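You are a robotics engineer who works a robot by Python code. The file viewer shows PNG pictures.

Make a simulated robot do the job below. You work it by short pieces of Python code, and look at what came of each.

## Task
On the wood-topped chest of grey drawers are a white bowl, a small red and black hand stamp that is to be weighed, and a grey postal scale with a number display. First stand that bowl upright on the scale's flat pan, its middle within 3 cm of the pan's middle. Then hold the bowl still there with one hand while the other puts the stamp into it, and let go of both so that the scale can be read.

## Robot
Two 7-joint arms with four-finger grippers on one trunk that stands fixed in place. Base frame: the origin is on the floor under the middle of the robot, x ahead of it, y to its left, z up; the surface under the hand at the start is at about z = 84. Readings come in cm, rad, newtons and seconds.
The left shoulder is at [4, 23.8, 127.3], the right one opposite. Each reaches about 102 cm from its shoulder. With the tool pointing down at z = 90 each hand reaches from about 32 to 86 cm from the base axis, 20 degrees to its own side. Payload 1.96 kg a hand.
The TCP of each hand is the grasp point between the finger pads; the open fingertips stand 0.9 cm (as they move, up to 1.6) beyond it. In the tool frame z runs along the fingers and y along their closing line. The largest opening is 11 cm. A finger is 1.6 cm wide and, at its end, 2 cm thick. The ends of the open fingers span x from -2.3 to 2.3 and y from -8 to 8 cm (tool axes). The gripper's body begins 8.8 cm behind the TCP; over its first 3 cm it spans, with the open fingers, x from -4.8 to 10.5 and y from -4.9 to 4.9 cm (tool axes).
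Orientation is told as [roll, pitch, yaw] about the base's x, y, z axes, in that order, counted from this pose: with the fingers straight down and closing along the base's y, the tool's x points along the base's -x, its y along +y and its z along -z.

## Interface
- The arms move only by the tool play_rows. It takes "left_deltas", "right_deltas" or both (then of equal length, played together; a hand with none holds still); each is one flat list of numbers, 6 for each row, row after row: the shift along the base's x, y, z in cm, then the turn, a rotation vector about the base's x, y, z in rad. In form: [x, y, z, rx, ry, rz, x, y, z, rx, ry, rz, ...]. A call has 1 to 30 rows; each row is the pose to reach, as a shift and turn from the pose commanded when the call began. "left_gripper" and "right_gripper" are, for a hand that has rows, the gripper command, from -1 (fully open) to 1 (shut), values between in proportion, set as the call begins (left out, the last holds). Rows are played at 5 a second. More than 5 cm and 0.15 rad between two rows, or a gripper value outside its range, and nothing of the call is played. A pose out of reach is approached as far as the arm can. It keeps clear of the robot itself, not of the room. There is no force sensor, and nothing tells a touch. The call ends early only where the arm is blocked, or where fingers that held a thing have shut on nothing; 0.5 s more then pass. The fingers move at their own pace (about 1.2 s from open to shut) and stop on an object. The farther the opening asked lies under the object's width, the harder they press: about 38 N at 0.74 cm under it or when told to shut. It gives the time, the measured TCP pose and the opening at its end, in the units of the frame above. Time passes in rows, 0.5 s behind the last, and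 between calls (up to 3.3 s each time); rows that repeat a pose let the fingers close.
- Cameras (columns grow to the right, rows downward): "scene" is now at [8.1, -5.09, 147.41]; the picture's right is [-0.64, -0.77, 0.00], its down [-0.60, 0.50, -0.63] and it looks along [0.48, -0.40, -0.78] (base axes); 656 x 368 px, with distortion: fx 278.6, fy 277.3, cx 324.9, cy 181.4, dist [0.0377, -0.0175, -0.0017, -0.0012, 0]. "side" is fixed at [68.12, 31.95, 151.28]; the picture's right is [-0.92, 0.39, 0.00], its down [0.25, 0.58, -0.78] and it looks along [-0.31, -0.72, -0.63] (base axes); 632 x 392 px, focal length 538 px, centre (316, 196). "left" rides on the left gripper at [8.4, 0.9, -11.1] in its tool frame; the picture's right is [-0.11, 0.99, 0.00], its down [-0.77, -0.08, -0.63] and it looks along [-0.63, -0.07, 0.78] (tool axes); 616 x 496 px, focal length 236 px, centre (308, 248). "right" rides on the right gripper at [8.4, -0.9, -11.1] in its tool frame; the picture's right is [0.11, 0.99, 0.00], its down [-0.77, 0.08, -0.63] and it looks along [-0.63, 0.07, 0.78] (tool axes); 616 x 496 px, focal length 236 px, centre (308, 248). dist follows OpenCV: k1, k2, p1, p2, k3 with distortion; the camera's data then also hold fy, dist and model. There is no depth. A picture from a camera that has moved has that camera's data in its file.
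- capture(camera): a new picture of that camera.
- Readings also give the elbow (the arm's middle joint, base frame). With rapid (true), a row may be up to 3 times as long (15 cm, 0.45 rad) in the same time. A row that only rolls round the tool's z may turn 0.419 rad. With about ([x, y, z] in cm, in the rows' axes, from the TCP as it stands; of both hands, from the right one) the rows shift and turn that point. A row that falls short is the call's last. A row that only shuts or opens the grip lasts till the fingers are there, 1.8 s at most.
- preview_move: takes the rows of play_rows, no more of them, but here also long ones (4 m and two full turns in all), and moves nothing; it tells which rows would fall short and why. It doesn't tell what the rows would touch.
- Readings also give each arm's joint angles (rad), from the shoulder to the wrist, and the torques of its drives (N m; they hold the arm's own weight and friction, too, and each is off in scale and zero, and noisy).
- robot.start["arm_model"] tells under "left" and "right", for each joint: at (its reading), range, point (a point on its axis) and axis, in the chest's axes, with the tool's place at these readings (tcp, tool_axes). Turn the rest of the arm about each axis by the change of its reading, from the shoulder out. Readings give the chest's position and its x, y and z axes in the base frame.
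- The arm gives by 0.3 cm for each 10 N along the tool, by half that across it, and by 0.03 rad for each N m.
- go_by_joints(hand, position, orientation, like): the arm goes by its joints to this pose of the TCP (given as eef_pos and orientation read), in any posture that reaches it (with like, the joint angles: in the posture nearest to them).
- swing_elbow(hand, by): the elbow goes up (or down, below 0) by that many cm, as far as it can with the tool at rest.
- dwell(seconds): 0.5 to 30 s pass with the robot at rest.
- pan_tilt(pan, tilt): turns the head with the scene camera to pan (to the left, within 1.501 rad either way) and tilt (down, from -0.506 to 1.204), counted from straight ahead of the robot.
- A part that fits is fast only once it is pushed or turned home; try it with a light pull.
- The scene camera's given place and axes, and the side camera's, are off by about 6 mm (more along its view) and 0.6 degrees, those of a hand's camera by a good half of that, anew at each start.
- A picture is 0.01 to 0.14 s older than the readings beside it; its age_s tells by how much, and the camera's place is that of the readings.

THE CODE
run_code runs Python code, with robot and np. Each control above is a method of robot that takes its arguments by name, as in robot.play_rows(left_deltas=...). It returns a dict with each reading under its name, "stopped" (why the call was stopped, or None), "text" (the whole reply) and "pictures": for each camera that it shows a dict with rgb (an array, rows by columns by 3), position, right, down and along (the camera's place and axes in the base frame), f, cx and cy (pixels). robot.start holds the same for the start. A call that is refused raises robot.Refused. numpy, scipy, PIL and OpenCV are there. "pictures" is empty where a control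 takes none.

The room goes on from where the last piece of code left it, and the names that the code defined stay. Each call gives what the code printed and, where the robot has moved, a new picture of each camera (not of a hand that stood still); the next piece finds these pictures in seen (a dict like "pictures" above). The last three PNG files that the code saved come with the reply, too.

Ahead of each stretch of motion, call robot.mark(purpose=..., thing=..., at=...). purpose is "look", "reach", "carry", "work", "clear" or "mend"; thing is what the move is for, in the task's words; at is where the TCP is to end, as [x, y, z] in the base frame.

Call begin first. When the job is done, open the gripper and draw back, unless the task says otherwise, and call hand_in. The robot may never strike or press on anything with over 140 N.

Request:
begin()

```text
The code runs in /workdir/runs/start0.
time_s: 0.0
left_eef_pos: [44.22, -6.65, 117.83]
left_orientation: [-0.003, 0.0, -0.492]
left_finger_gap: 11.03
left_joint angles: [1.92, 0.166, -1.606, 1.887, -1.794, 1.794, -2.491]
left_joint torques: [27.66, 2.26, 11.11, -3.13, 0.03, -0.09, 0.04]
left_elbow: [45.75, 27.48, 142.09]
right_eef_pos: [48.12, -54.96, 116.61]
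right_orientation: [0.001, 0.0, -0.492]
right_finger_gap: 10.96
right_joint angles: [1.571, -0.106, 1.244, 1.772, 0.576, 2.423, 1.031]
right_joint torques: [25.89, 0.24, -9.86, -1.65, -0.15, 0.19, 0.15]
right_elbow: [48.04, -22.52, 128.38]
chest position: [-0.04, 0.04, 127.36]
chest axes: [[1.0, 0.0, 0.0], [0.0, 1.0, 0.0], [0.0, 0.0, 1.0]]
head pan, tilt: [-0.695, 0.895]
at 0 s; pictures: scene, right, left, side
```

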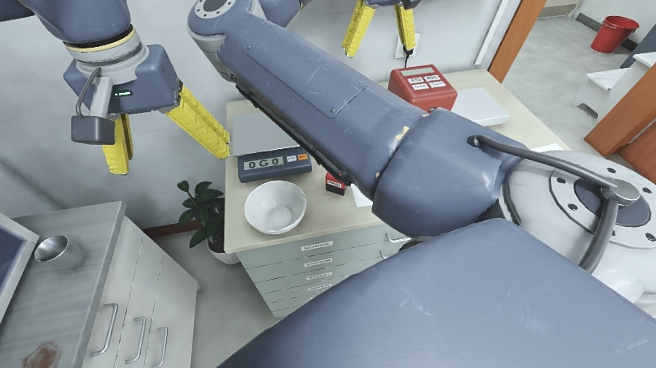

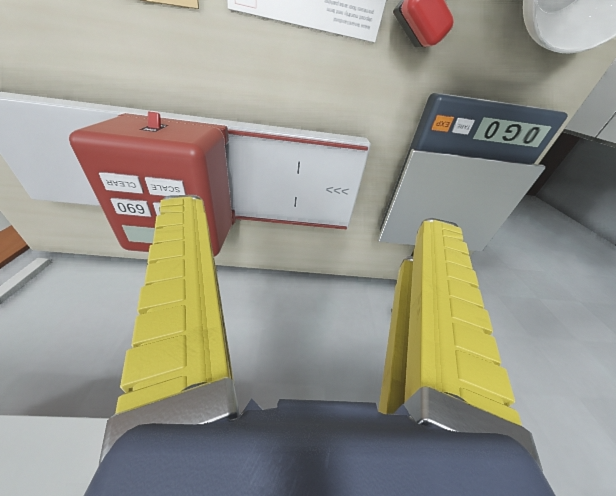

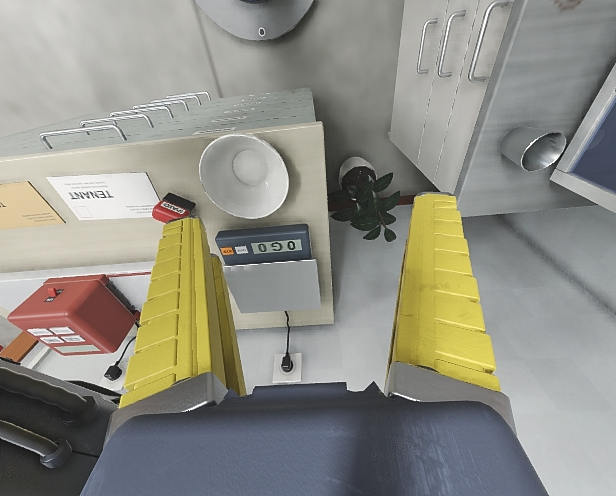

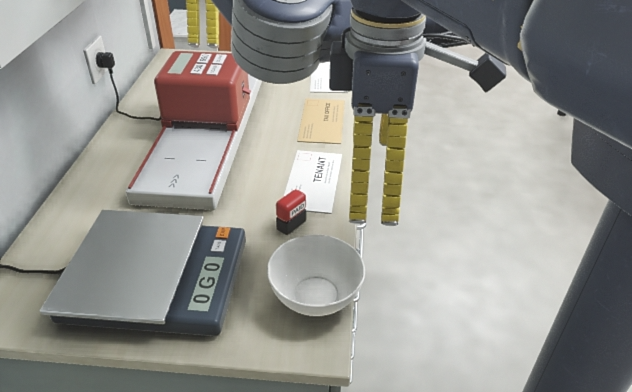

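```python
import numpy as np, cv2
from PIL import Image
S=robot.start
print(S.keys())
for k,p in S['pictures'].items():
    print(k,{a:(b if a!='rgb' else b.shape) for a,b in p.items()})
print(S['arm_model'])
P0=S['pictures']
def crop(p,x0,y0,x1,y1,s,name):
    im=Image.fromarray(p['rgb'][y0:y1,x0:x1].astype(np.uint8)).resize(((x1-x0)*s,(y1-y0)*s),Image.BICUBIC)
    im.save(name)
crop(P0['side'],20,170,400,392,4,'a.png')
crop(P0['left'],130,110,350,340,5,'b.png')
crop(P0['scene'],210,90,390,260,6,'c.png')
```

```text
dict_keys(['stopped', 'text', 'time_s', 'left_eef_pos', 'left_orientation', 'left_finger_gap', 'left_joint angles', 'left_joint torques', 'left_elbow', 'right_eef_pos', 'right_orientation', 'right_finger_gap', 'right_joint angles', 'right_joint torques', 'right_elbow', 'chest position', 'chest axes', 'head pan, tilt', 'pictures', 'arm_model'])
scene {'position': array([  8.1 ,  -5.09, 147.41]), 'right': array([-0.6405, -0.7679,  0.    ]), 'down': array([-0.5994,  0.5   , -0.6251]), 'along': array([ 0.48  , -0.4004, -0.7805]), 'f': 278.6, 'cx': 324.9, 'cy': 181.4, 'fy': 277.3, 'dist': array([ 0.0377, -0.0175, -0.0017, -0.0012,  0.    ]), 'model': 'radial', 'age_s': 0.037, 'rgb': (368, 656, 3)}
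right {'position': array([ 40.5 , -51.71, 127.66]), 'right': array([3.758e-01, 9.267e-01, 9.000e-04]), 'down': array([ 0.7195, -0.2924,  0.63  ]), 'along': array([ 0.584 , -0.2361, -0.7766]), 'f': 236.0, 'cx': 308.0, 'cy': 248.0, 'age_s': 0.036, 'rgb': (496, 616, 3)}
left {'position': array([ 37.25,  -1.85, 128.76]), 'right': array([ 0.5615,  0.8274, -0.0009]), 'down': array([ 0.6432, -0.4358,  0.6296]), 'along': array([ 0.5206, -0.3542, -0.7769]), 'f': 236.0, 'cx': 308.0, 'cy': 248.0, 'age_s': 0.048, 'rgb': (496, 616, 3)}
side {'position': array([ 68.12,  31.95, 151.28]), 'right': array([-0.9198,  0.3925,  0.    ]), 'down': array([ 0.2457,  0.5758, -0.7798]), 'along': array([-0.306 , -0.7172, -0.6261]), 'f': 538.5, 'cx': 316.0, 'cy': 196.0, 'age_s': 0.064, 'rgb': (392, 632, 3)}
{'left': {'at': [1.92004, 0.16493, -1.6064, 1.8867, -1.79472, 1.79367, -2.48971], 'range': [[-1.15192, 2.96706], [-0.40143, 2.56563], [-2.56563, 2.56563], [0.03491, 2.51327], [-2.86234, 2.86234], [-2.86234, 2.86234], [-3.00197, 3.00197]], 'point': [[4.0, 16.11, 0.0], [4.0, 23.83, 0.0], [16.3, 26.01, 4.48], [45.57, 27.84, 15.01], [47.22, 16.48, 15.18], [44.19, -6.6, 13.24], [44.19, -6.6, 7.74]], 'axis': [[0.0, -1.0, 0.0], [-0.3423, 0.0, 0.9396], [-0.9269, -0.1642, -0.3376], [0.3365, 0.0352, -0.941], [0.1298, 0.988, 0.0834], [0.7877, 0.3606, 0.4995], [0.0004, 0.001, 1.0]], 'slides': [False, False, False, False, False, False, False], 'tcp': [44.18, -6.62, -9.55], 'tool_axes': [[-0.8823, 0.4707, -0.0001], [0.4707, 0.8823, -0.0011], [-0.0004, -0.001, -1.0]]}, 'right': {'at': [1.57149, -0.10716, 1.2439, 1.77133, 0.57613, 2.42304, 1.03184], 'range': [[-1.15192, 2.96706], [-0.40143, 2.56563], [-2.56563, 2.56563], [0.03491, 2.51327], [-2.86234, 2.86234], [-2.86234, 2.86234], [-3.00197, 3.00197]], 'point':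 [[4.0, -16.11, 0.0], [4.0, -23.83, 0.0], [17.2, -22.41, 0.01], [48.33, -22.21, 1.09], [50.53, -32.86, 4.76], [48.22, -54.91, 12.11], [48.22, -54.92, 6.61]], 'axis': [[0.0, -1.0, 0.0], [0.0007, 0.0, -1.0], [0.9943, 0.1069, 0.0007], [0.035, -0.3193, -0.947], [-0.0991, -0.944, 0.3146], [0.445, -0.7431, -0.4998], [0.0002, -0.0004, -1.0]], 'slides': [False, False, False, False, False, False, False], 'tcp': [48.22, -54.92, -10.67], 'tool_axes': [[-0.8812, 0.4727, -0.0004], [0.4727, 0.8812, -0.0002], [0.0002, -0.0004, -1.0]]}}
at 0 s; pictures: a.png, b.png, c.png
```

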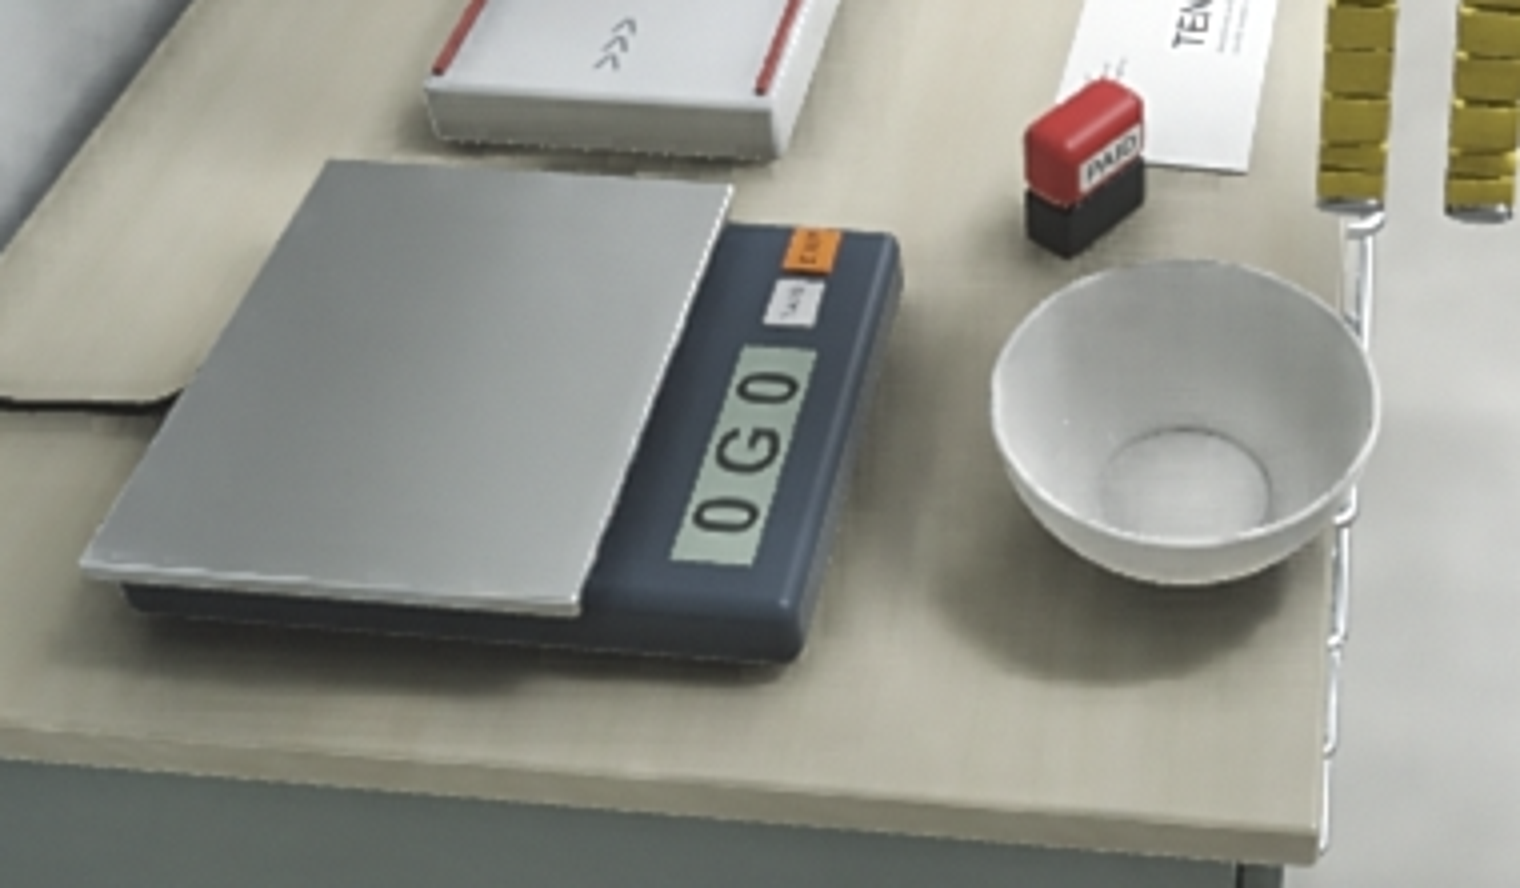

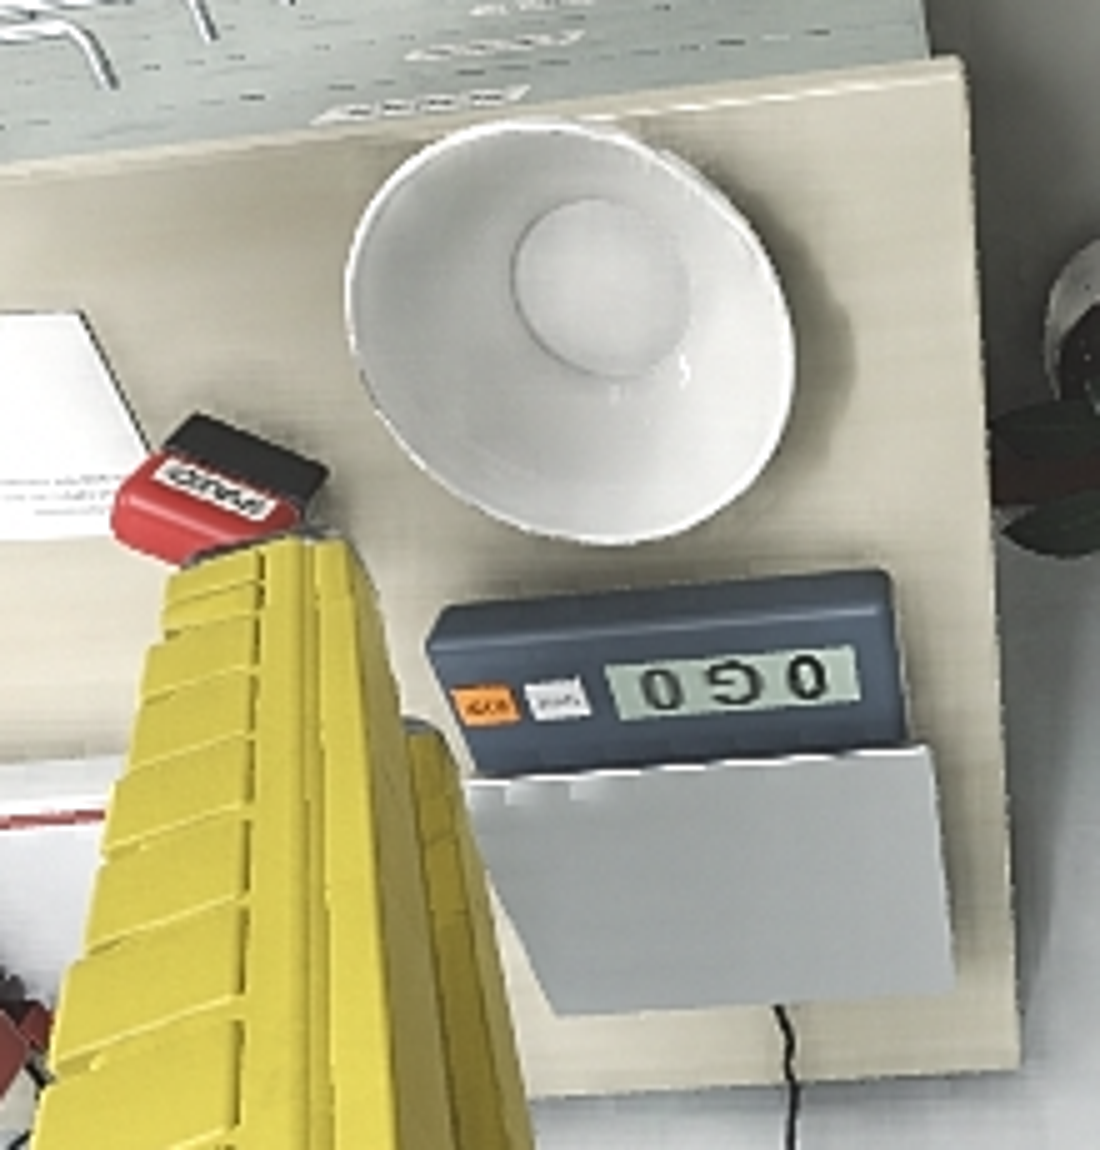

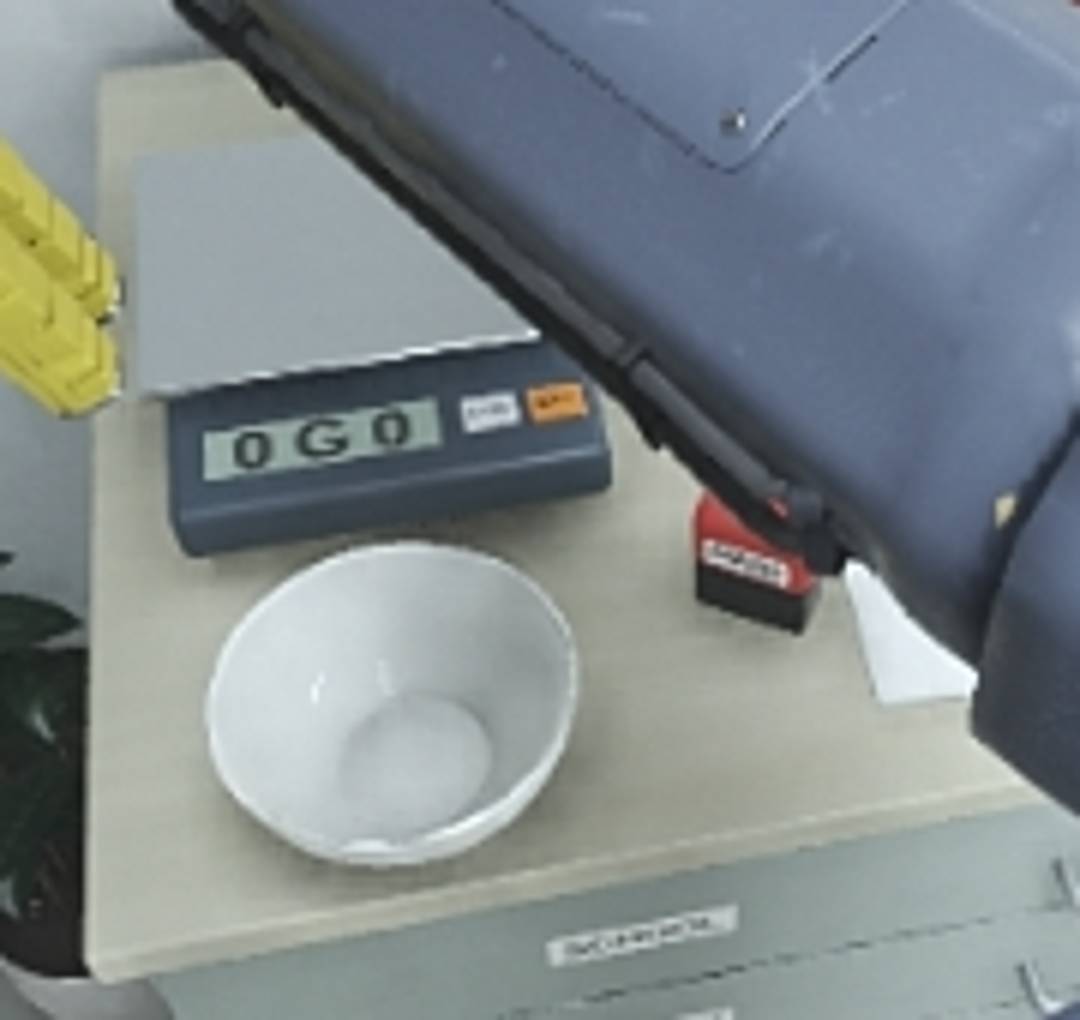

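```python
from scipy.optimize import least_squares
from scipy.spatial.transform import Rotation as Rot
def ray(p,u,v):
    fy=p.get('fy',p['f'])
    if 'dist' in p and p['dist'] is not None:
        K=np.array([[p['f'],0,p['cx']],[0,fy,p['cy']],[0,0,1]])
        x,y=cv2.undistortPoints(np.array([[[u,v]]],float),K,np.array(p['dist']))[0,0]
    else:
        x=(u-p['cx'])/p['f'];y=(v-p['cy'])/fy
    d=np.array(p['along'])+x*np.array(p['right'])+y*np.array(p['down'])
    return np.array(p['position']),d/np.linalg.norm(d)
def proj(p,X):
    X=np.atleast_2d(X)-p['position']
    x=X@p['right']/(X@p['along']);y=X@p['down']/(X@p['along'])
    if 'dist' in p and p['dist'] is not None:
        k1,k2,p1,p2,k3=p['dist'];r2=x*x+y*y;k=1+k1*r2+k2*r2**2+k3*r2**3
        x,y=x*k+2*p1*x*y+p2*(r2+2*x*x),y*k+p1*(r2+2*y*y)+2*p2*x*y
    return np.stack([p['f']*x+p['cx'],p.get('fy',p['f'])*y+p['cy']],-1)
def tri(obs):
    A=np.zeros((3,3));b=np.zeros(3);rs=[]
    for p,u,v in obs:
        o,d=ray(p,u,v);M=np.eye(3)-np.outer(d,d);A+=M;b+=M@o;rs.append((o,M))
    X=np.linalg.solve(A,b)
    return X,[round(float(np.linalg.norm(M@(X-o))),2) for o,M in rs]
def onz(p,u,v,z):
    o,d=ray(p,u,v);return o+d*(z-o[2])/d[2]
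np.set_printoptions(precision=2,suppress=True)
sd=lambda u,v:(P0['side'],20+u/4-.5,170+v/4-.5)
lf=lambda u,v:(P0['left'],130+u/5-.5,110+v/5-.5)
sc=lambda u,v:(P0['scene'],210+u/6-.5,90+v/6-.5)
rt=lambda u,v:(P0['right'],u,v)
print('A',tri([sd(580,600),lf(928,745),sc(137,395),rt(545,166)]))
print('B',tri([sd(82,565),lf(953,990),sc(133,158),rt(483,251)]))
print('C',tri([sd(328,160),lf(555,1015),rt(379,241)]))
print('D',tri([sd(732,186),rt(412,150)]))
print('table corner',tri([sd(1318,832),lf(962,68),sc(88,950)]))
crop(P0['right'],350,0,616,270,4,'a.png')
crop(P0['side'],255,175,325,245,12,'b.png')
crop(P0['right'],380,0,470,60,12,'c.png')
```

```text
A (array([ 68.26, -20.87,  89.04]), [0.91, 0.84, 0.25, 0.16])
B (array([ 84.45, -29.44,  89.06]), [0.98, 0.99, 0.31, 0.26])
C (array([ 73.75, -49.59,  88.86]), [1.17, 0.86, 0.44])
D (array([ 57.81, -41.08,  89.43]), [0.69, 0.69])
table corner (array([46.51, -5.36, 84.08]), [0.63, 0.83, 0.22])
at 0 s; pictures: a.png, b.png, c.png
```

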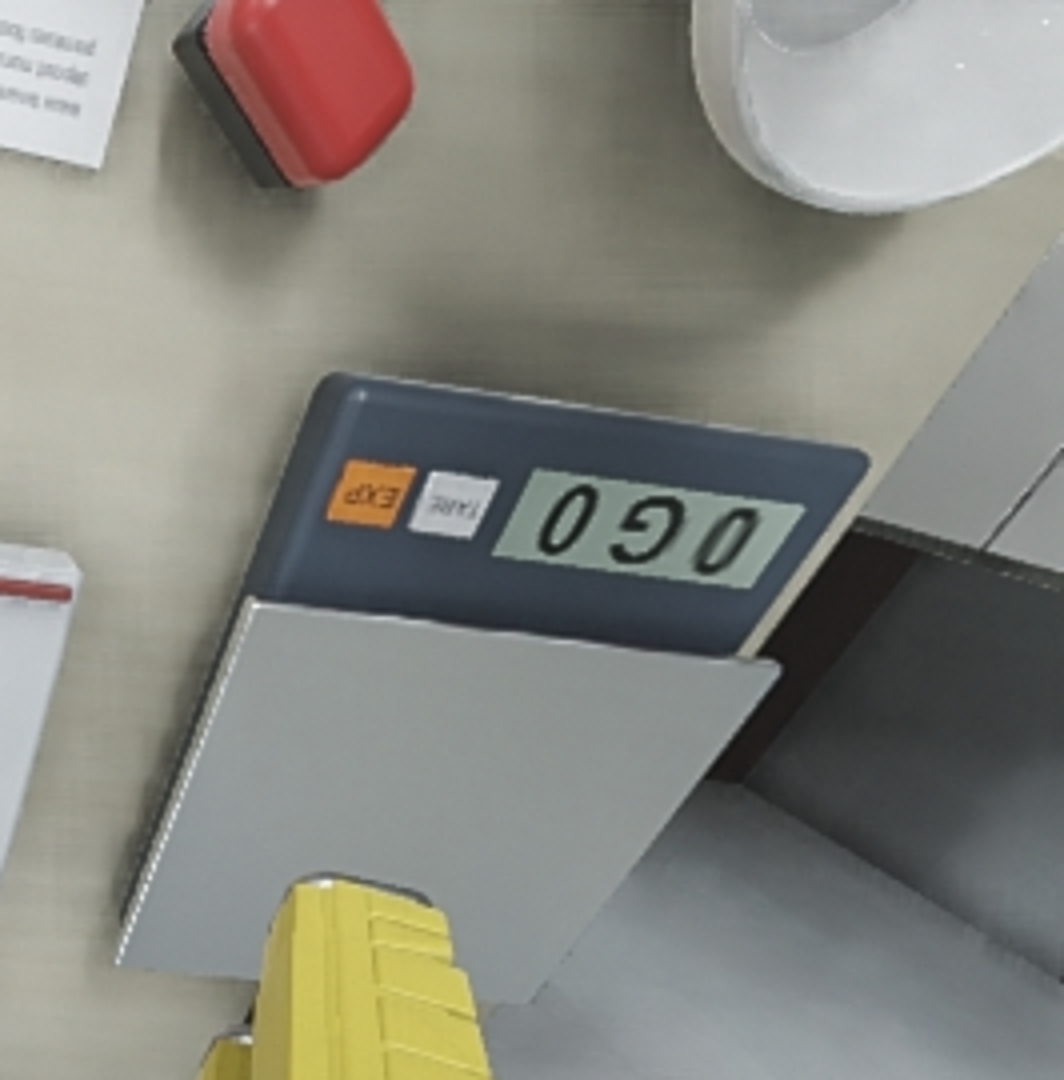

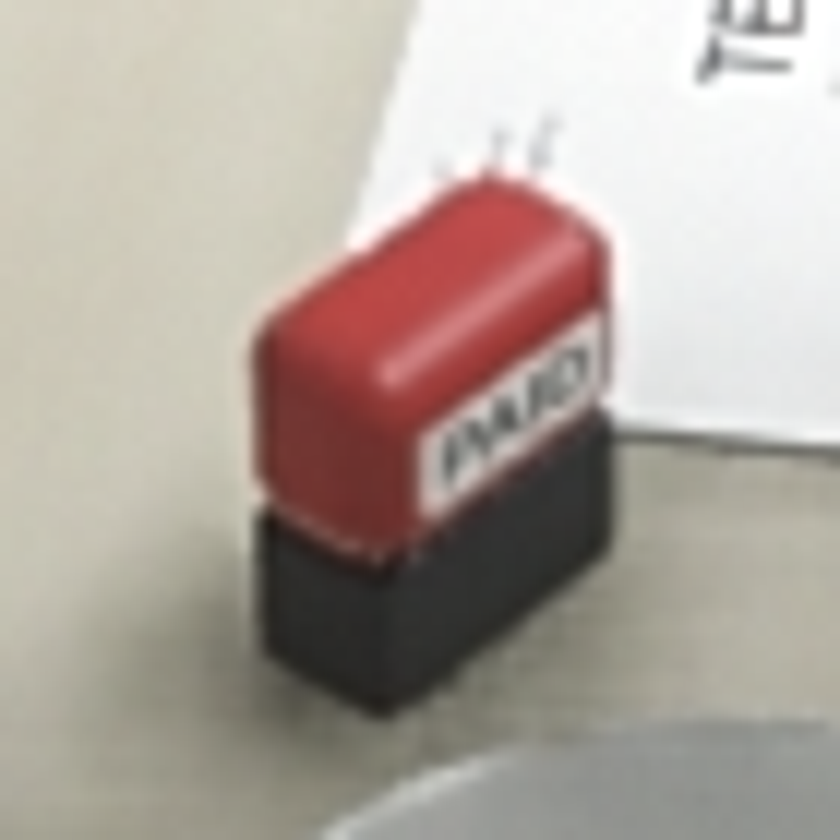

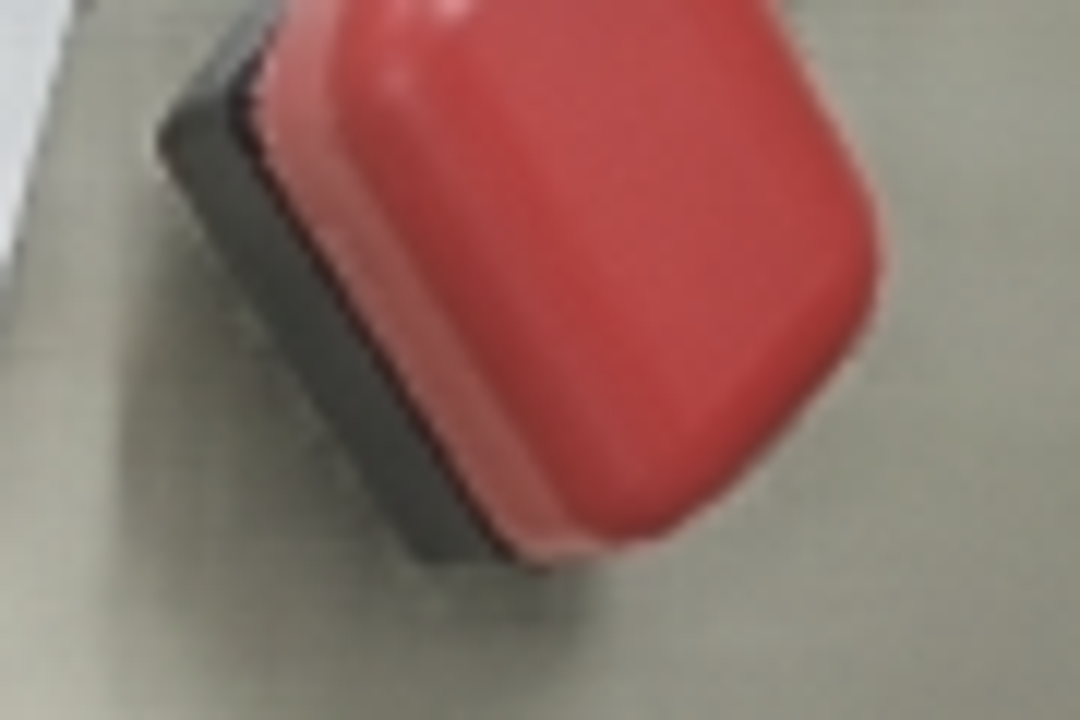

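```python
r4=lambda u,v:(P0['right'],350+u/4-.5,0+v/4-.5)
s12=lambda u,v:(P0['side'],255+u/12-.5,175+v/12-.5)
r12=lambda u,v:(P0['right'],380+u/12-.5,v/12-.5)
OBS={
'A':[sd(580,600),lf(928,745),sc(137,395),r4(781,662)],
'B':[sd(82,565),lf(953,990),sc(133,158),r4(531,1003)],
'C':[sd(328,160),lf(555,1015),r4(118,964)],
'D':[sd(732,186),r4(252,600)],
'T':[sd(1318,832),lf(962,68),sc(88,950)],
'd1':[sd(745,346),lf(620,720),sc(437,400),r4(492,553)],
'd2':[sd(816,350),lf(605,665),sc(442,446),r4(535,468)],
'd3':[sd(753,566),lf(855,645),sc(205,481),r4(806,507)],
'd4':[sd(672,560),lf(860,700),sc(203,433),r4(752,589)],
'exp':[sd(812,251),lf(485,706),sc(557,402),r4(372,494)],
'tare':[sd(794,303),lf(557,699),sc(489,412),r4(454,506)],
'env':[sd(1249,172),lf(80,312),sc(880,703)],
's1':[s12(380,718),lf(329,468),sc(697,600)],
's2':[s12(612,555),lf(198,412),sc(803,632)],
}
cams=['side','left','scene','right']
def camname(p):
    return [k for k in cams if P0[k] is p][0]
def adj(p,x):
    q=dict(p);R=Rot.from_rotvec(x[3:6]).as_matrix()
    q['position']=p['position']+x[:3]
    for a in('right','down','along'):q[a]=R@p[a]
    return q
names=list(OBS)
sig={'side':(.6,.0105),'scene':(.6,.0105),'left':(.3,.0055),'right':(.3,.0055)}
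def res(x):
    C={k:adj(P0[k],x[6*i:6*i+6]) for i,k in enumerate(cams)}
    r=[]
    for i,k in enumerate(cams):
        r+=list(x[6*i:6*i+3]/sig[k][0])+list(x[6*i+3:6*i+6]/sig[k][1])
    X=dict(zip(names,x[24:].reshape(-1,3)))
    for n in names:
        for p,u,v in OBS[n]:
            r+=list((proj(C[camname(p)],X[n])[0]-[u,v])/.6)
    for a in 'BCD': r.append((X[a][2]-X['A'][2])/.05)
    for a in ['env','s1','s2']: r.append((X[a][2]-X['T'][2])/.15)
    return np.array(r)
x0=np.concatenate([np.zeros(24)]+[tri(OBS[n])[0] for n in names])
sol=least_squares(res,x0)
print(sol.cost)
C0={k:adj(P0[k],sol.x[6*i:6*i+6]) for i,k in enumerate(cams)}
DX={k:sol.x[6*i:6*i+6] for i,k in enumerate(cams)}
for k in cams: print(k,DX[k][:3],np.degrees(DX[k][3:]))
X=dict(zip(names,sol.x[24:].reshape(-1,3)))
for n in names:print(n,X[n])
pan=sum(X[a] for a in 'ABCD')/4;print('pan',pan)
# rim
rim=[sd(992,405),sd(1040,310),sd(1110,270),sd(1190,259),sd(1280,282),sd(1350,335),sd(1381,415),sd(1345,495),sd(1270,540),sd(1185,553),sd(1100,535),sd(1030,485),
lf(345,290),lf(375,190),lf(440,135),lf(530,117),lf(640,140),lf(740,215),lf(796,360),lf(760,475),lf(690,530),lf(610,546),lf(500,520),lf(400,435),
sc(206,715),sc(250,615),sc(330,557),sc(410,541),sc(500,563),sc(560,620),sc(579,685),sc(380,867),sc(290,845),sc(230,790)]
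def rr(q):
    return [np.linalg.norm(onz(C0[camname(p)],u,v,q[2])[:2]-q[:2])-q[3] for p,u,v in rim]
s=least_squares(rr,[50,-20,91,8]);print('rim',s.x,np.array(s.fun));bowl=s.x
bot=[sd(1100,490),sd(1130,442),sd(1190,427),sd(1245,447),sd(1271,495),lf(512,275),lf(540,215),lf(595,197),lf(660,225),lf(692,295),lf(610,378),lf(545,345),sc(340,770),sc(415,693),sc(492,755),sc(365,715),sc(465,708)]
def rb(q):
    return [np.linalg.norm(onz(C0[camname(p)],u,v,q[2])[:2]-q[:2])-q[3] for p,u,v in bot]
s=least_squares(rb,[50,-20,85,4]);print('bot',s.x,np.array(s.fun))
zt=X['T'][2]
for o in [s12(255,655),s12(380,718),s12(612,555),r12(155,140),r12(420,565)]:
    print(onz(C0[camname(o[0])],o[1],o[2],zt))
```

```text
14.566175139260391
side [-0.33 -0.02 -0.68] [ 0.38  0.42 -0.21]
left [0.12 0.01 0.16] [-0.04 -0.16 -0.04]
scene [-0.15  0.45 -0.08] [ 0.29  0.15 -0.57]
right [ 0.   -0.12  0.03] [-0.08  0.12  0.28]
A [ 67.86 -20.71  88.76]
B [ 83.96 -29.29  88.77]
C [ 73.3  -49.21  88.76]
D [ 57.3  -40.69  88.75]
T [46.21 -4.94 83.99]
d1 [ 59.18 -31.62  88.06]
d2 [ 56.58 -30.2   88.02]
d3 [ 61.8  -20.51  88.  ]
d4 [ 64.43 -21.93  88.09]
exp [ 55.16 -35.95  88.18]
tare [ 56.73 -33.08  88.2 ]
env [ 34.   -37.7   84.08]
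s1 [ 43.96 -35.36  84.  ]
s2 [ 39.25 -37.72  83.93]
pan [ 70.61 -34.97  88.76]
rim [ 44.81 -19.91  90.57   7.51] [-0.14 -0.08  0.12  0.14 -0.14 -0.28 -0.13 -0.02  0.    0.   -0.11 -0.3
 -0.02 -0.03 -0.08 -0.18 -0.14 -0.06 -0.03  0.07  0.19  0.23  0.18 -0.06
 -0.04 -0.16  0.05  0.09 -0.06 -0.13  0.01  0.69  0.38  0.03]
bot [ 44.72 -20.02  85.01   3.35] [ 0.06  0.1   0.08  0.    0.01 -0.03 -0.05  0.04  0.1   0.01  0.13 -0.04
 -0.13  0.   -0.04 -0.09 -0.17]
[ 45.19 -37.51  83.99]
[ 43.93 -35.46  83.99]
[ 39.3  -37.53  83.99]
[ 40.24 -39.83  83.99]
[ 44.98 -37.52  83.99]
at 0 s; pictures: none, as the robot has not moved
```

```python
R0=np.diag([-1.,1,-1])
def Rof(rpy): return Rot.from_euler('xyz',rpy).as_matrix()@R0
def rpyof(R): return Rot.from_matrix(R@R0.T).as_euler('xyz')
AM=S['arm_model'];chest=np.array(S['chest position'])
def fk(h,q):
    m=AM[h];R=np.eye(3);t=np.zeros(3);pts=[]
    for i in range(7):
        p=np.array(m['point'][i]);a=np.array(m['axis'][i]);a=a/np.linalg.norm(a)
        pts.append(R@p+t+chest)
        Ri=Rot.from_rotvec(a*(q[i]-m['at'][i])).as_matrix()
        t=R@(p-Ri@p)+t;R=R@Ri
    return R@np.array(m['tcp'])+t+chest,R@np.array(m['tool_axes']).T,np.array(pts)
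def Lrot(phi,tilt):
    phi=np.radians(phi);tilt=np.radians(tilt)
    u=np.array([np.cos(phi),np.sin(phi),0]);z=-u*np.sin(tilt)-np.array([0,0,1])*np.cos(tilt)
    y=u*np.cos(tilt)-np.array([0,0,1])*np.sin(tilt)
    return np.stack([np.cross(y,z),y,z],1),u
def Rrot(yaw,lean):
    # lean>0: body leans to the tool's +x (camera) side
    return Rof([0,0,np.radians(yaw)])@Rot.from_rotvec([0,-np.radians(lean),0]).as_matrix()
def ik(h,p,R,q0,q3=None):
    lo,hi=np.array(AM[h]['range']).T
    def f(q):
        a,b,_=fk(h,q);r=list(a-p)+list(30*Rot.from_matrix(b@R.T).as_rotvec())+list(.02*(q-q0))
        if q3 is not None:r.append(30*(q[2]-q3))
        return r
    s=least_squares(f,np.clip(q0,lo+1e-3,hi-1e-3),bounds=(lo,hi));return s.x,np.linalg.norm(s.fun[:6])
qL=np.array(S['left_joint angles']);qR=np.array(S['right_joint angles'])
RL,u=Lrot(115,25)
bc=np.array([44.77,-19.96,0])
gL=bc+6.75*u+[0,0,89.5];pL=np.array([70.6,-35,0])+6.75*u+[0,0,89.5+4.77]
for p in(gL,pL):
    q,e=ik('left',p,RL,qL);print('L',p,q,e,fk('left',q)[2][[3,5]].ravel())
for p,R in(([42.15,-37.6,88.3],Rrot(25,0)),([70.6,-35,94],Rrot(115,0))):
    for q3 in(.6,.9,1.2,1.5,1.8,2.1,2.4):
        q,e=ik('right',np.array(p),R,qR,q3);print('R',q,round(e,2),fk('right',q)[2][[3,5]].ravel())
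def delta(p0,Ra,p,Rb): return list(np.array(p)-p0)+list(Rot.from_matrix(Rb@Ra.T).as_rotvec())
pl0=np.array(S['left_eef_pos']);Rl0=Rof(S['left_orientation']);pr0=np.array(S['right_eef_pos']);Rr0=Rof(S['right_orientation'])
Ls=[(gL-7*RL[:,2],RL),(gL,RL),(gL+[0,0,9],RL),(pL+[0,0,4],RL),(pL,RL)]+[(pL,RL)]*5
Rs=[(pr0,Rr0)]*5+[([42.15,-37.6,97],Rrot(25,0)),([42.15,-37.6,88.3],Rrot(25,0)),([45,-39,103],Rrot(35,0)),([70.6,-35,103],Rrot(115,0)),([70.6,-35,94],Rrot(115,0))]
r=robot.preview_move(left_deltas=sum([delta(pl0,Rl0,*a) for a in Ls],[]),right_deltas=sum([delta(pr0,Rr0,*a) for a in Rs],[]))
print(r)
```

```text
L [ 41.92 -13.84  89.5 ] [ 1.09  0.19 -1.56  2.03 -2.79  1.63 -1.37] 3.9436554549508676e-05 [ 43.08  28.85 107.    37.84  -5.11 110.15]
L [ 67.75 -28.88  94.27] [ 1.38 -0.28 -1.6   0.79 -2.02  1.2  -1.96] 3.4322508981893824e-05 [ 44.75   8.38 119.27  63.68 -20.16 114.93]
R [ 0.47 -0.39  0.68  2.17  1.06  2.86  0.36] 4.75 [ 25.27  -9.1   91.32  42.5  -33.04 109.23]
R [ 0.65 -0.4   0.91  2.14  0.96  2.86  0.15] 1.38 [ 30.72  -8.91  95.25  42.71 -37.46 110.48]
R [ 0.83 -0.4   1.17  2.12  1.02  2.68  0.11] 3.07 [ 35.89  -9.3  100.17  42.09 -41.45 111.05]
R [ 1.1  -0.4   1.49  2.09  1.2   2.24  0.26] 5.05 [ 41.45  -9.53 108.37  42.06 -43.93 110.99]
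R [ 1.38 -0.4   1.83  2.1   1.34  1.76  0.41] 4.27 [ 45.04  -9.44 118.67  42.07 -42.96 111.02]
R [ 1.61 -0.4   2.12  2.14  1.47  1.34  0.53] 1.4 [ 45.83  -9.09 127.25  42.14 -39.35 111.08]
R [ 1.81 -0.29  2.4   2.16  1.57  0.95  0.58] 0.0 [ 46.35 -13.24 135.16  42.16 -37.59 111.08]
R [ 0.98 -0.14  0.6   1.22  1.4   2.66 -0.53] 0.0 [ 42.05 -19.59 104.99  70.6  -34.99 116.78]
R [ 1.09 -0.26  0.9   1.22  1.34  2.36 -0.45] 0.0 [ 43.45 -15.12 109.08  70.59 -34.99 116.78]
R [ 1.23 -0.33  1.2   1.22  1.26  2.08 -0.38] 0.0 [ 44.71 -12.33 114.05  70.59 -34.99 116.78]
R [ 1.38 -0.36  1.5   1.22  1.17  1.83 -0.3 ] 0.0 [ 45.75 -11.18 119.4   70.59 -34.99 116.78]
R [ 1.53 -0.35  1.8   1.22  1.05  1.59 -0.21] 0.0 [ 46.55 -11.59 124.85  70.59 -34.99 116.78]
R [ 1.67 -0.3   2.1   1.22  0.91  1.35 -0.08] 0.0 [ 47.05 -13.59 130.15  70.59 -34.99 116.78]
R [ 1.8  -0.2   2.4   1.22  0.69  1.13  0.08] 0.0 [ 47.19 -17.27 134.92  70.59 -34.99 116.78]
{'stopped': None, 'text': 'every row is in reach', 'every row is in reach': '', 'pictures': {}}
at 0 s; pictures: scene, side
```

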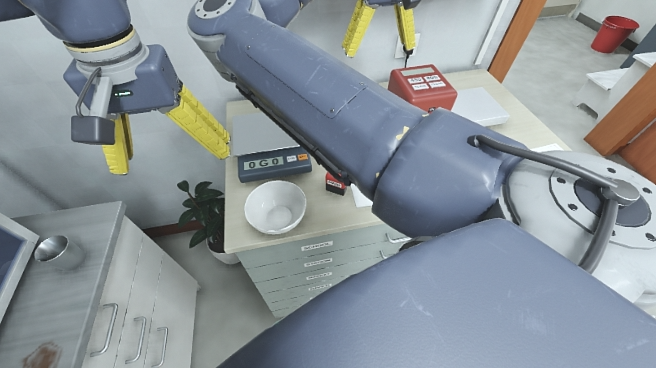

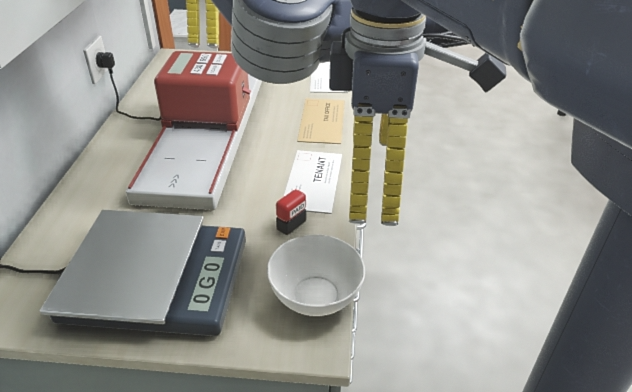

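```python
n=np.array([np.cos(-.492),np.sin(-.492),0])
b=onz(C0['left'],130+1020/5,110+1068/5,84);print('back corner',b,b@n,'pan',pan@n)
w,e=tri([(C0['side'],104,60),(C0['left'],113,372)]);print('plug',w,e,w@n)
rng=np.random.default_rng(0)
lo,hi=np.array(AM['right']['range']).T
def sim(h,qa,qb,N=21):
    pa=fk(h,qa)[0];pb=fk(h,qb)[0];out=[]
    for t in np.linspace(0,1,N):
        p,R,pts=fk(h,qa+(qb-qa)*t);d=pb-pa;s=np.clip((p-pa)@d/(d@d),0,1)
        out.append([*p,np.linalg.norm(p-pa-s*d),np.degrees(np.arccos(-R[2,2])),*pts[3],*pts[5]])
    return np.array(out)
tgt=np.array([42.15,-37.6,100])
cands=[]
for q3 in(-.8,-1.0,-1.3,-1.6,-2.0):
    sols=[]
    for k in range(25):
        q,e=ik('right',tgt,Rrot(25,0),rng.uniform(lo,hi),q3)
        if e<.05 and not any(np.abs(q-s).max()<.1 for s in sols):sols.append(q)
    for q in sols:
        o=sim('right',qR,q);cands.append(q)
        print(q,'dev',o[:,3].max().round(1),'minz',o[:,2].min().round(1),'tilt',o[:,4].max().round(0),'elbow low',o[o[:,7].argmin(),5:8],'end',o[-1,5:8])
# does the preview see the other arm?
Rs2=Rs[:8]+[([66,-24,103],Rrot(115,0)),([66,-24,97],Rrot(115,0))]
r=robot.preview_move(left_deltas=sum([delta(pl0,Rl0,*a) for a in Ls],[]),right_deltas=sum([delta(pr0,Rr0,*a) for a in Rs2],[]))
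print(r['text'])
```

```text
back corner [ 99.3  -33.49  84.  ] 103.3409080409895 pan 78.7545935933365
plug [ 66.16 -94.16  96.52] [0.1, 0.1] 102.79933888539767
code5:11: RuntimeWarning: invalid value encountered in arccos
  out.append([*p,np.linalg.norm(p-pa-s*d),np.degrees(np.arccos(-R[2,2])),*pts[3],*pts[5]])
[ 0.83  1.15 -0.8   2.25  2.21 -2.26  1.34] dev 58.8 minz 100.0 tilt nan elbow low [ 29.23 -57.75 114.05] end [ 20.31 -63.31 115.54]
[ 0.83  1.16 -0.8   2.25 -2.56  2.26  2.85] dev 41.7 minz 100.0 tilt nan elbow low [ 29.22 -57.75 114.04] end [ 20.3  -63.32 115.55]
[ 0.98  1.2  -1.    2.25 -2.44  2.11  2.96] dev 44.3 minz 100.0 tilt nan elbow low [ 29.74 -58.51 117.42] end [ 20.4  -64.06 118.56]
[ 0.98  1.2  -1.    2.25  2.15 -2.11  1.27] dev 62.2 minz 100.0 tilt nan elbow low [ 29.75 -58.5  117.42] end [ 20.4  -64.05 118.56]
[ 1.23  1.24 -1.3   2.25  2.08 -1.95  1.19] dev 67.1 minz 100.0 tilt nan elbow low [ 25.84 -62.03 122.09] end [ 20.66 -64.59 122.31]
[ 1.48  1.25 -1.6   2.25  2.04 -1.81  1.13] dev 71.8 minz 100.0 tilt nan elbow low [ 21.01 -64.72 125.64] end [ 21.01 -64.72 125.64]
[ 1.81  1.22 -2.    2.25  1.99 -1.62  1.07] dev 77.6 minz 100.0 tilt nan elbow low [ 48.29 -22.22 128.43] end [ 21.69 -64.37 130.2 ]
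right hand would fall short: row 9, 10 (row 9: the arm would meet the other arm; short by 8.4 cm and 0.454 rad; another posture of the arm reaches the last pose)
at 0 s; pictures: scene, side
```

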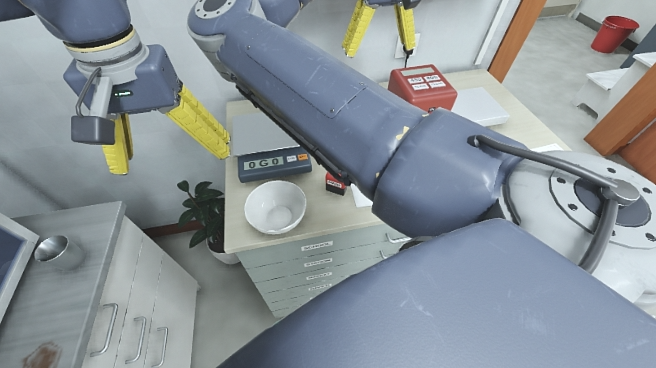

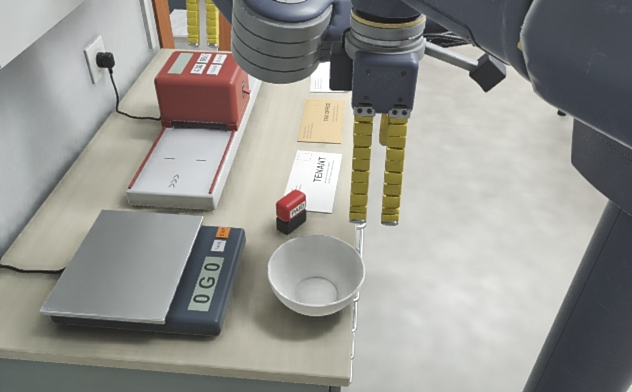

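```python
pc=np.array([70.6,-35,0.]);st=np.array([42.15,-37.6,0])
def test(phi,yaw,lean,off,phi0=None,tilt=25):
    RL,u=Lrot(phi,tilt);RL0,u0=Lrot(phi0 or phi,tilt)
    gL=bc+6.75*u0+[0,0,89.5];pL=pc+6.75*u+[0,0,94.3]
    Ls=[(gL-7*RL0[:,2],RL0),(gL,RL0),(gL+[0,0,8],RL0),(pL+[0,0,3],RL),(pL,RL)]+[(pL,RL)]*6
    d=pc+off*u
    Rs=[(pr0,Rr0)]*5+[(st+[0,0,97],Rrot(25,lean)),(st+[0,0,88.3],Rrot(25,lean)),(st+[3,-1,101],Rrot(35,lean)),(d+[0,0,102],Rrot(yaw,lean)),(d+[0,0,94],Rrot(yaw,lean)),(d+[0,0,103],Rrot(yaw,lean))]
    r=robot.preview_move(left_deltas=sum([delta(pl0,Rl0,*a) for a in Ls],[]),right_deltas=sum([delta(pr0,Rr0,*a) for a in Rs],[]))
    print(phi,yaw,lean,off,r['text'][:170])
for phi in(100,107,115):
    for lean in(0,10):
        for off in(0,1.5,3):
            test(phi,phi-5,lean,off,phi0=95)
```

```text
100 95 0 0 every row is in reach
100 95 0 1.5 every row is in reach
100 95 0 3 every row is in reach
100 95 10 0 every row is in reach
100 95 10 1.5 every row is in reach
100 95 10 3 every row is in reach
107 102 0 0 every row is in reach
107 102 0 1.5 every row is in reach
107 102 0 3 every row is in reach
107 102 10 0 every row is in reach
107 102 10 1.5 every row is in reach
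107 102 10 3 every row is in reach
115 110 0 0 every row is in reach
115 110 0 1.5 every row is in reach
115 110 0 3 every row is in reach
115 110 10 0 every row is in reach
115 110 10 1.5 every row is in reach
115 110 10 3 every row is in reach
at 0 s; pictures: scene, side
```

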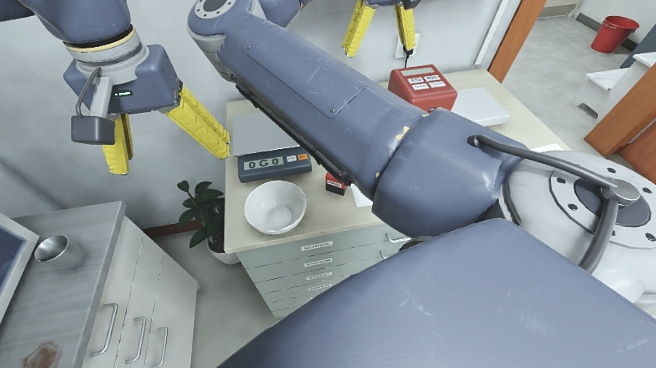

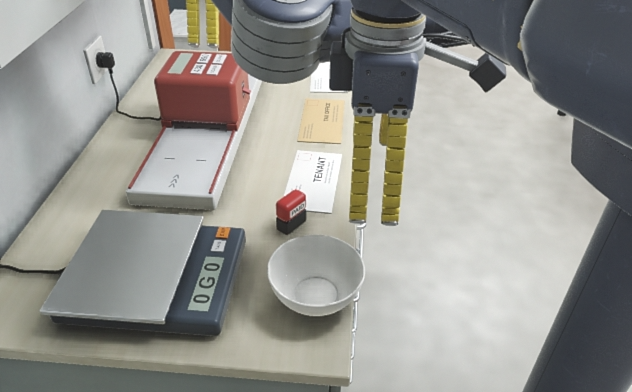

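```python
from scipy.interpolate import PchipInterpolator
from scipy.spatial.transform import Slerp
CMD={'left':(pl0.copy(),Rl0.copy()),'right':(pr0.copy(),Rr0.copy())}
def bez(ctrl,t):
    c=np.array(ctrl,float)
    while len(c)>1:c=c[:-1]*(1-t)+c[1:]*t
    return c[0]
def ease(N,a=.3):
    t=np.linspace(0,1,401);v=np.minimum(1,np.minimum(t,1-t)/a);v=np.sin(v*np.pi/2);s=np.cumsum(v);s=(s-s[0])/(s[-1]-s[0])
    return np.interp(np.arange(1,N+1)/N,t,s)
def path(h,ctrl,R1,N,rspan=(0,1),start=None):
    p0,Ra=start or CMD[h];c=[p0]+list(ctrl)
    T=np.linspace(0,1,300);P=np.array([bez(c,t) for t in T]);L=np.r_[0,np.cumsum(np.linalg.norm(np.diff(P,axis=0),axis=1))]+T*1e-6;L/=L[-1]
    sl=Slerp([0,1],Rot.from_matrix([Ra,R1]));out=[]
    for s in ease(N):
        out.append((bez(c,np.interp(s,L,T)),sl(np.clip((s-rspan[0])/(rspan[1]-rspan[0]),0,1)).as_matrix()))
    return out
def rows(h,poses): return [float(x) for a in poses for x in delta(*CMD[h],*a)]
def steps(h,poses):
    a=[CMD[h]]+poses
    return max(np.linalg.norm(x[0]-y[0]) for x,y in zip(a,a[1:])),max(Rot.from_matrix(x[1]@y[1].T).magnitude() for x,y in zip(a,a[1:]))
def play(h,poses,grip=None):
    global last
    kw={h+'_deltas':rows(h,poses)}
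    pv=robot.preview_move(**kw)['text']
    if 'every row is in reach' not in pv: print('NOT PLAYED',pv);return None
    if grip is not None:kw[h+'_gripper']=grip
    last=r=robot.play_rows(**kw)
    if r['stopped'] is None: CMD[h]=poses[-1]
    print('stopped',r['stopped'],'t',r['time_s'],'cmd',poses[-1][0],rpyof(poses[-1][1]))
    for k in('eef_pos','orientation','finger_gap','joint angles','joint torques','elbow'):print(' ',k,r[h+'_'+k])
    return r
gap=lambda g:1-2*g/11
RL,u=Lrot(100,24)
gL=bc+6.8*u+[0,0,89.6]
pre=gL-5*RL[:,2]
ps=path('left',[pre-9*RL[:,2],pre],RL,11,(0,.97));print(steps('left',ps))
robot.mark(purpose='reach',thing='white bowl',at=[float(x) for x in gL])
r=play('left',ps,gap(4))
```

```text
(np.float64(2.8210759122536024), 0.09366558021908868)
stopped None t 2.7 cmd [ 43.24 -11.26  94.17] [-0.42  0.    0.17]
  eef_pos [43.27, -11.2, 93.91]
  orientation [-0.416, 0.004, 0.18]
  finger_gap 4.13
  joint angles [1.328, 0.258, -1.655, 2.046, -2.407, 1.381, -1.518]
  joint torques [27.39, -0.7, 11.74, 2.81, -0.07, -0.55, -0.05]
  elbow [46.09, 31.98, 116.83]
at 3 s; pictures: scene, left, side
```

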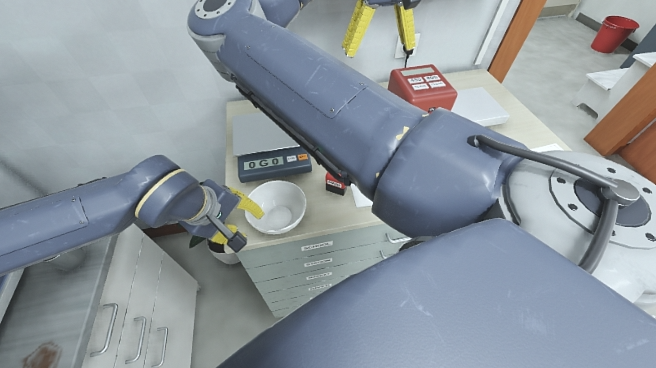

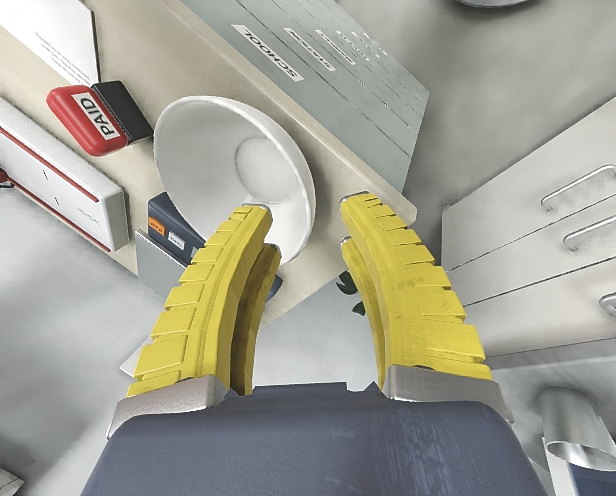

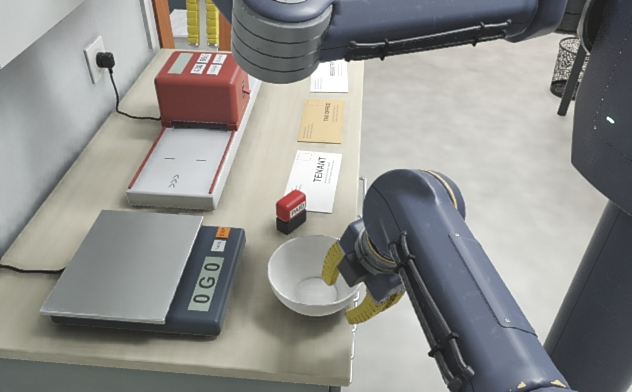

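```python
P1={k:dict(v) for k,v in seen.items()}
def over(p,curves,box,s,name):
    x0,y0,x1,y1=box
    im=cv2.resize(np.ascontiguousarray(p['rgb'][y0:y1,x0:x1]).astype(np.uint8),None,fx=s,fy=s,interpolation=cv2.INTER_CUBIC)
    for c in curves:
        for a in proj(p,c): cv2.circle(im,(int((a[0]+.5-x0)*s),int((a[1]+.5-y0)*s)),2,(255,0,255),-1)
    Image.fromarray(im).save(name)
def circ(c,r,R=np.eye(3),N=48):
    t=np.linspace(0,2*np.pi,N,endpoint=False);return np.array(c)+r*np.stack([np.cos(t),np.sin(t),0*t],1)@R.T
cv=[circ(bowl[:3],bowl[3]),circ([44.72,-20.02,85],3.35)]
over(P1['left'],cv,(30,60,340,290),4,'a.png')
crop(P1['left'],110,170,510,410,3,'b.png')
over(adj(P1['side'],DX['side']),cv,(255,180,425,340),6,'c.png')
print(P1['left']['position'])
pl=np.array(r['left_eef_pos']);Rl=Rof(r['left_orientation'])
def ontool(p,u,v,x,pl,Rl):
    o,d=ray(p,u,v);o=Rl.T@(o-pl);d=Rl.T@d;return o+d*(x-o[0])/d[0]
for a in[(268,207),(243,205),(258,228),(247,255),(235,290),(222,340),(216,372),(215,238),(190,268),(165,300),(140,350),(346,199),(368,193),(357,225),(370,255),(382,290),(390,330),(391,362),(415,232),(440,268),(475,325)]:
    print(a,ontool(P1['left'],*a,2.3,pl,Rl))
```

```text
[ 33.99  -7.44 103.9 ]
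(268, 207) [ 2.3  -2.01  0.35]
(243, 205) [ 2.3  -3.55  0.89]
(258, 228) [ 2.3  -2.24 -1.68]
(247, 255) [ 2.3  -2.38 -3.69]
(235, 290) [ 2.3  -2.43 -5.62]
(222, 340) [ 2.3  -2.35 -7.55]
(216, 372) [ 2.3  -2.24 -8.47]
(215, 238) [ 2.3  -4.24 -2.21]
(190, 268) [ 2.3  -4.67 -4.22]
(165, 300) [ 2.3  -4.96 -5.84]
(140, 350) [ 2.3  -4.81 -7.72]
(346, 199) [2.3  2.31 0.39]
(368, 193) [2.3  3.58 0.84]
(357, 225) [ 2.3   2.48 -2.2 ]
(370, 255) [ 2.3   2.64 -4.33]
(382, 290) [ 2.3   2.67 -6.1 ]
(390, 330) [ 2.3   2.54 -7.56]
(391, 362) [ 2.3   2.33 -8.45]
(415, 232) [ 2.3   4.77 -3.11]
(440, 268) [ 2.3   4.86 -5.31]
(475, 325) [ 2.3   4.84 -7.56]
at 3 s; pictures: a.png, b.png, c.png
```

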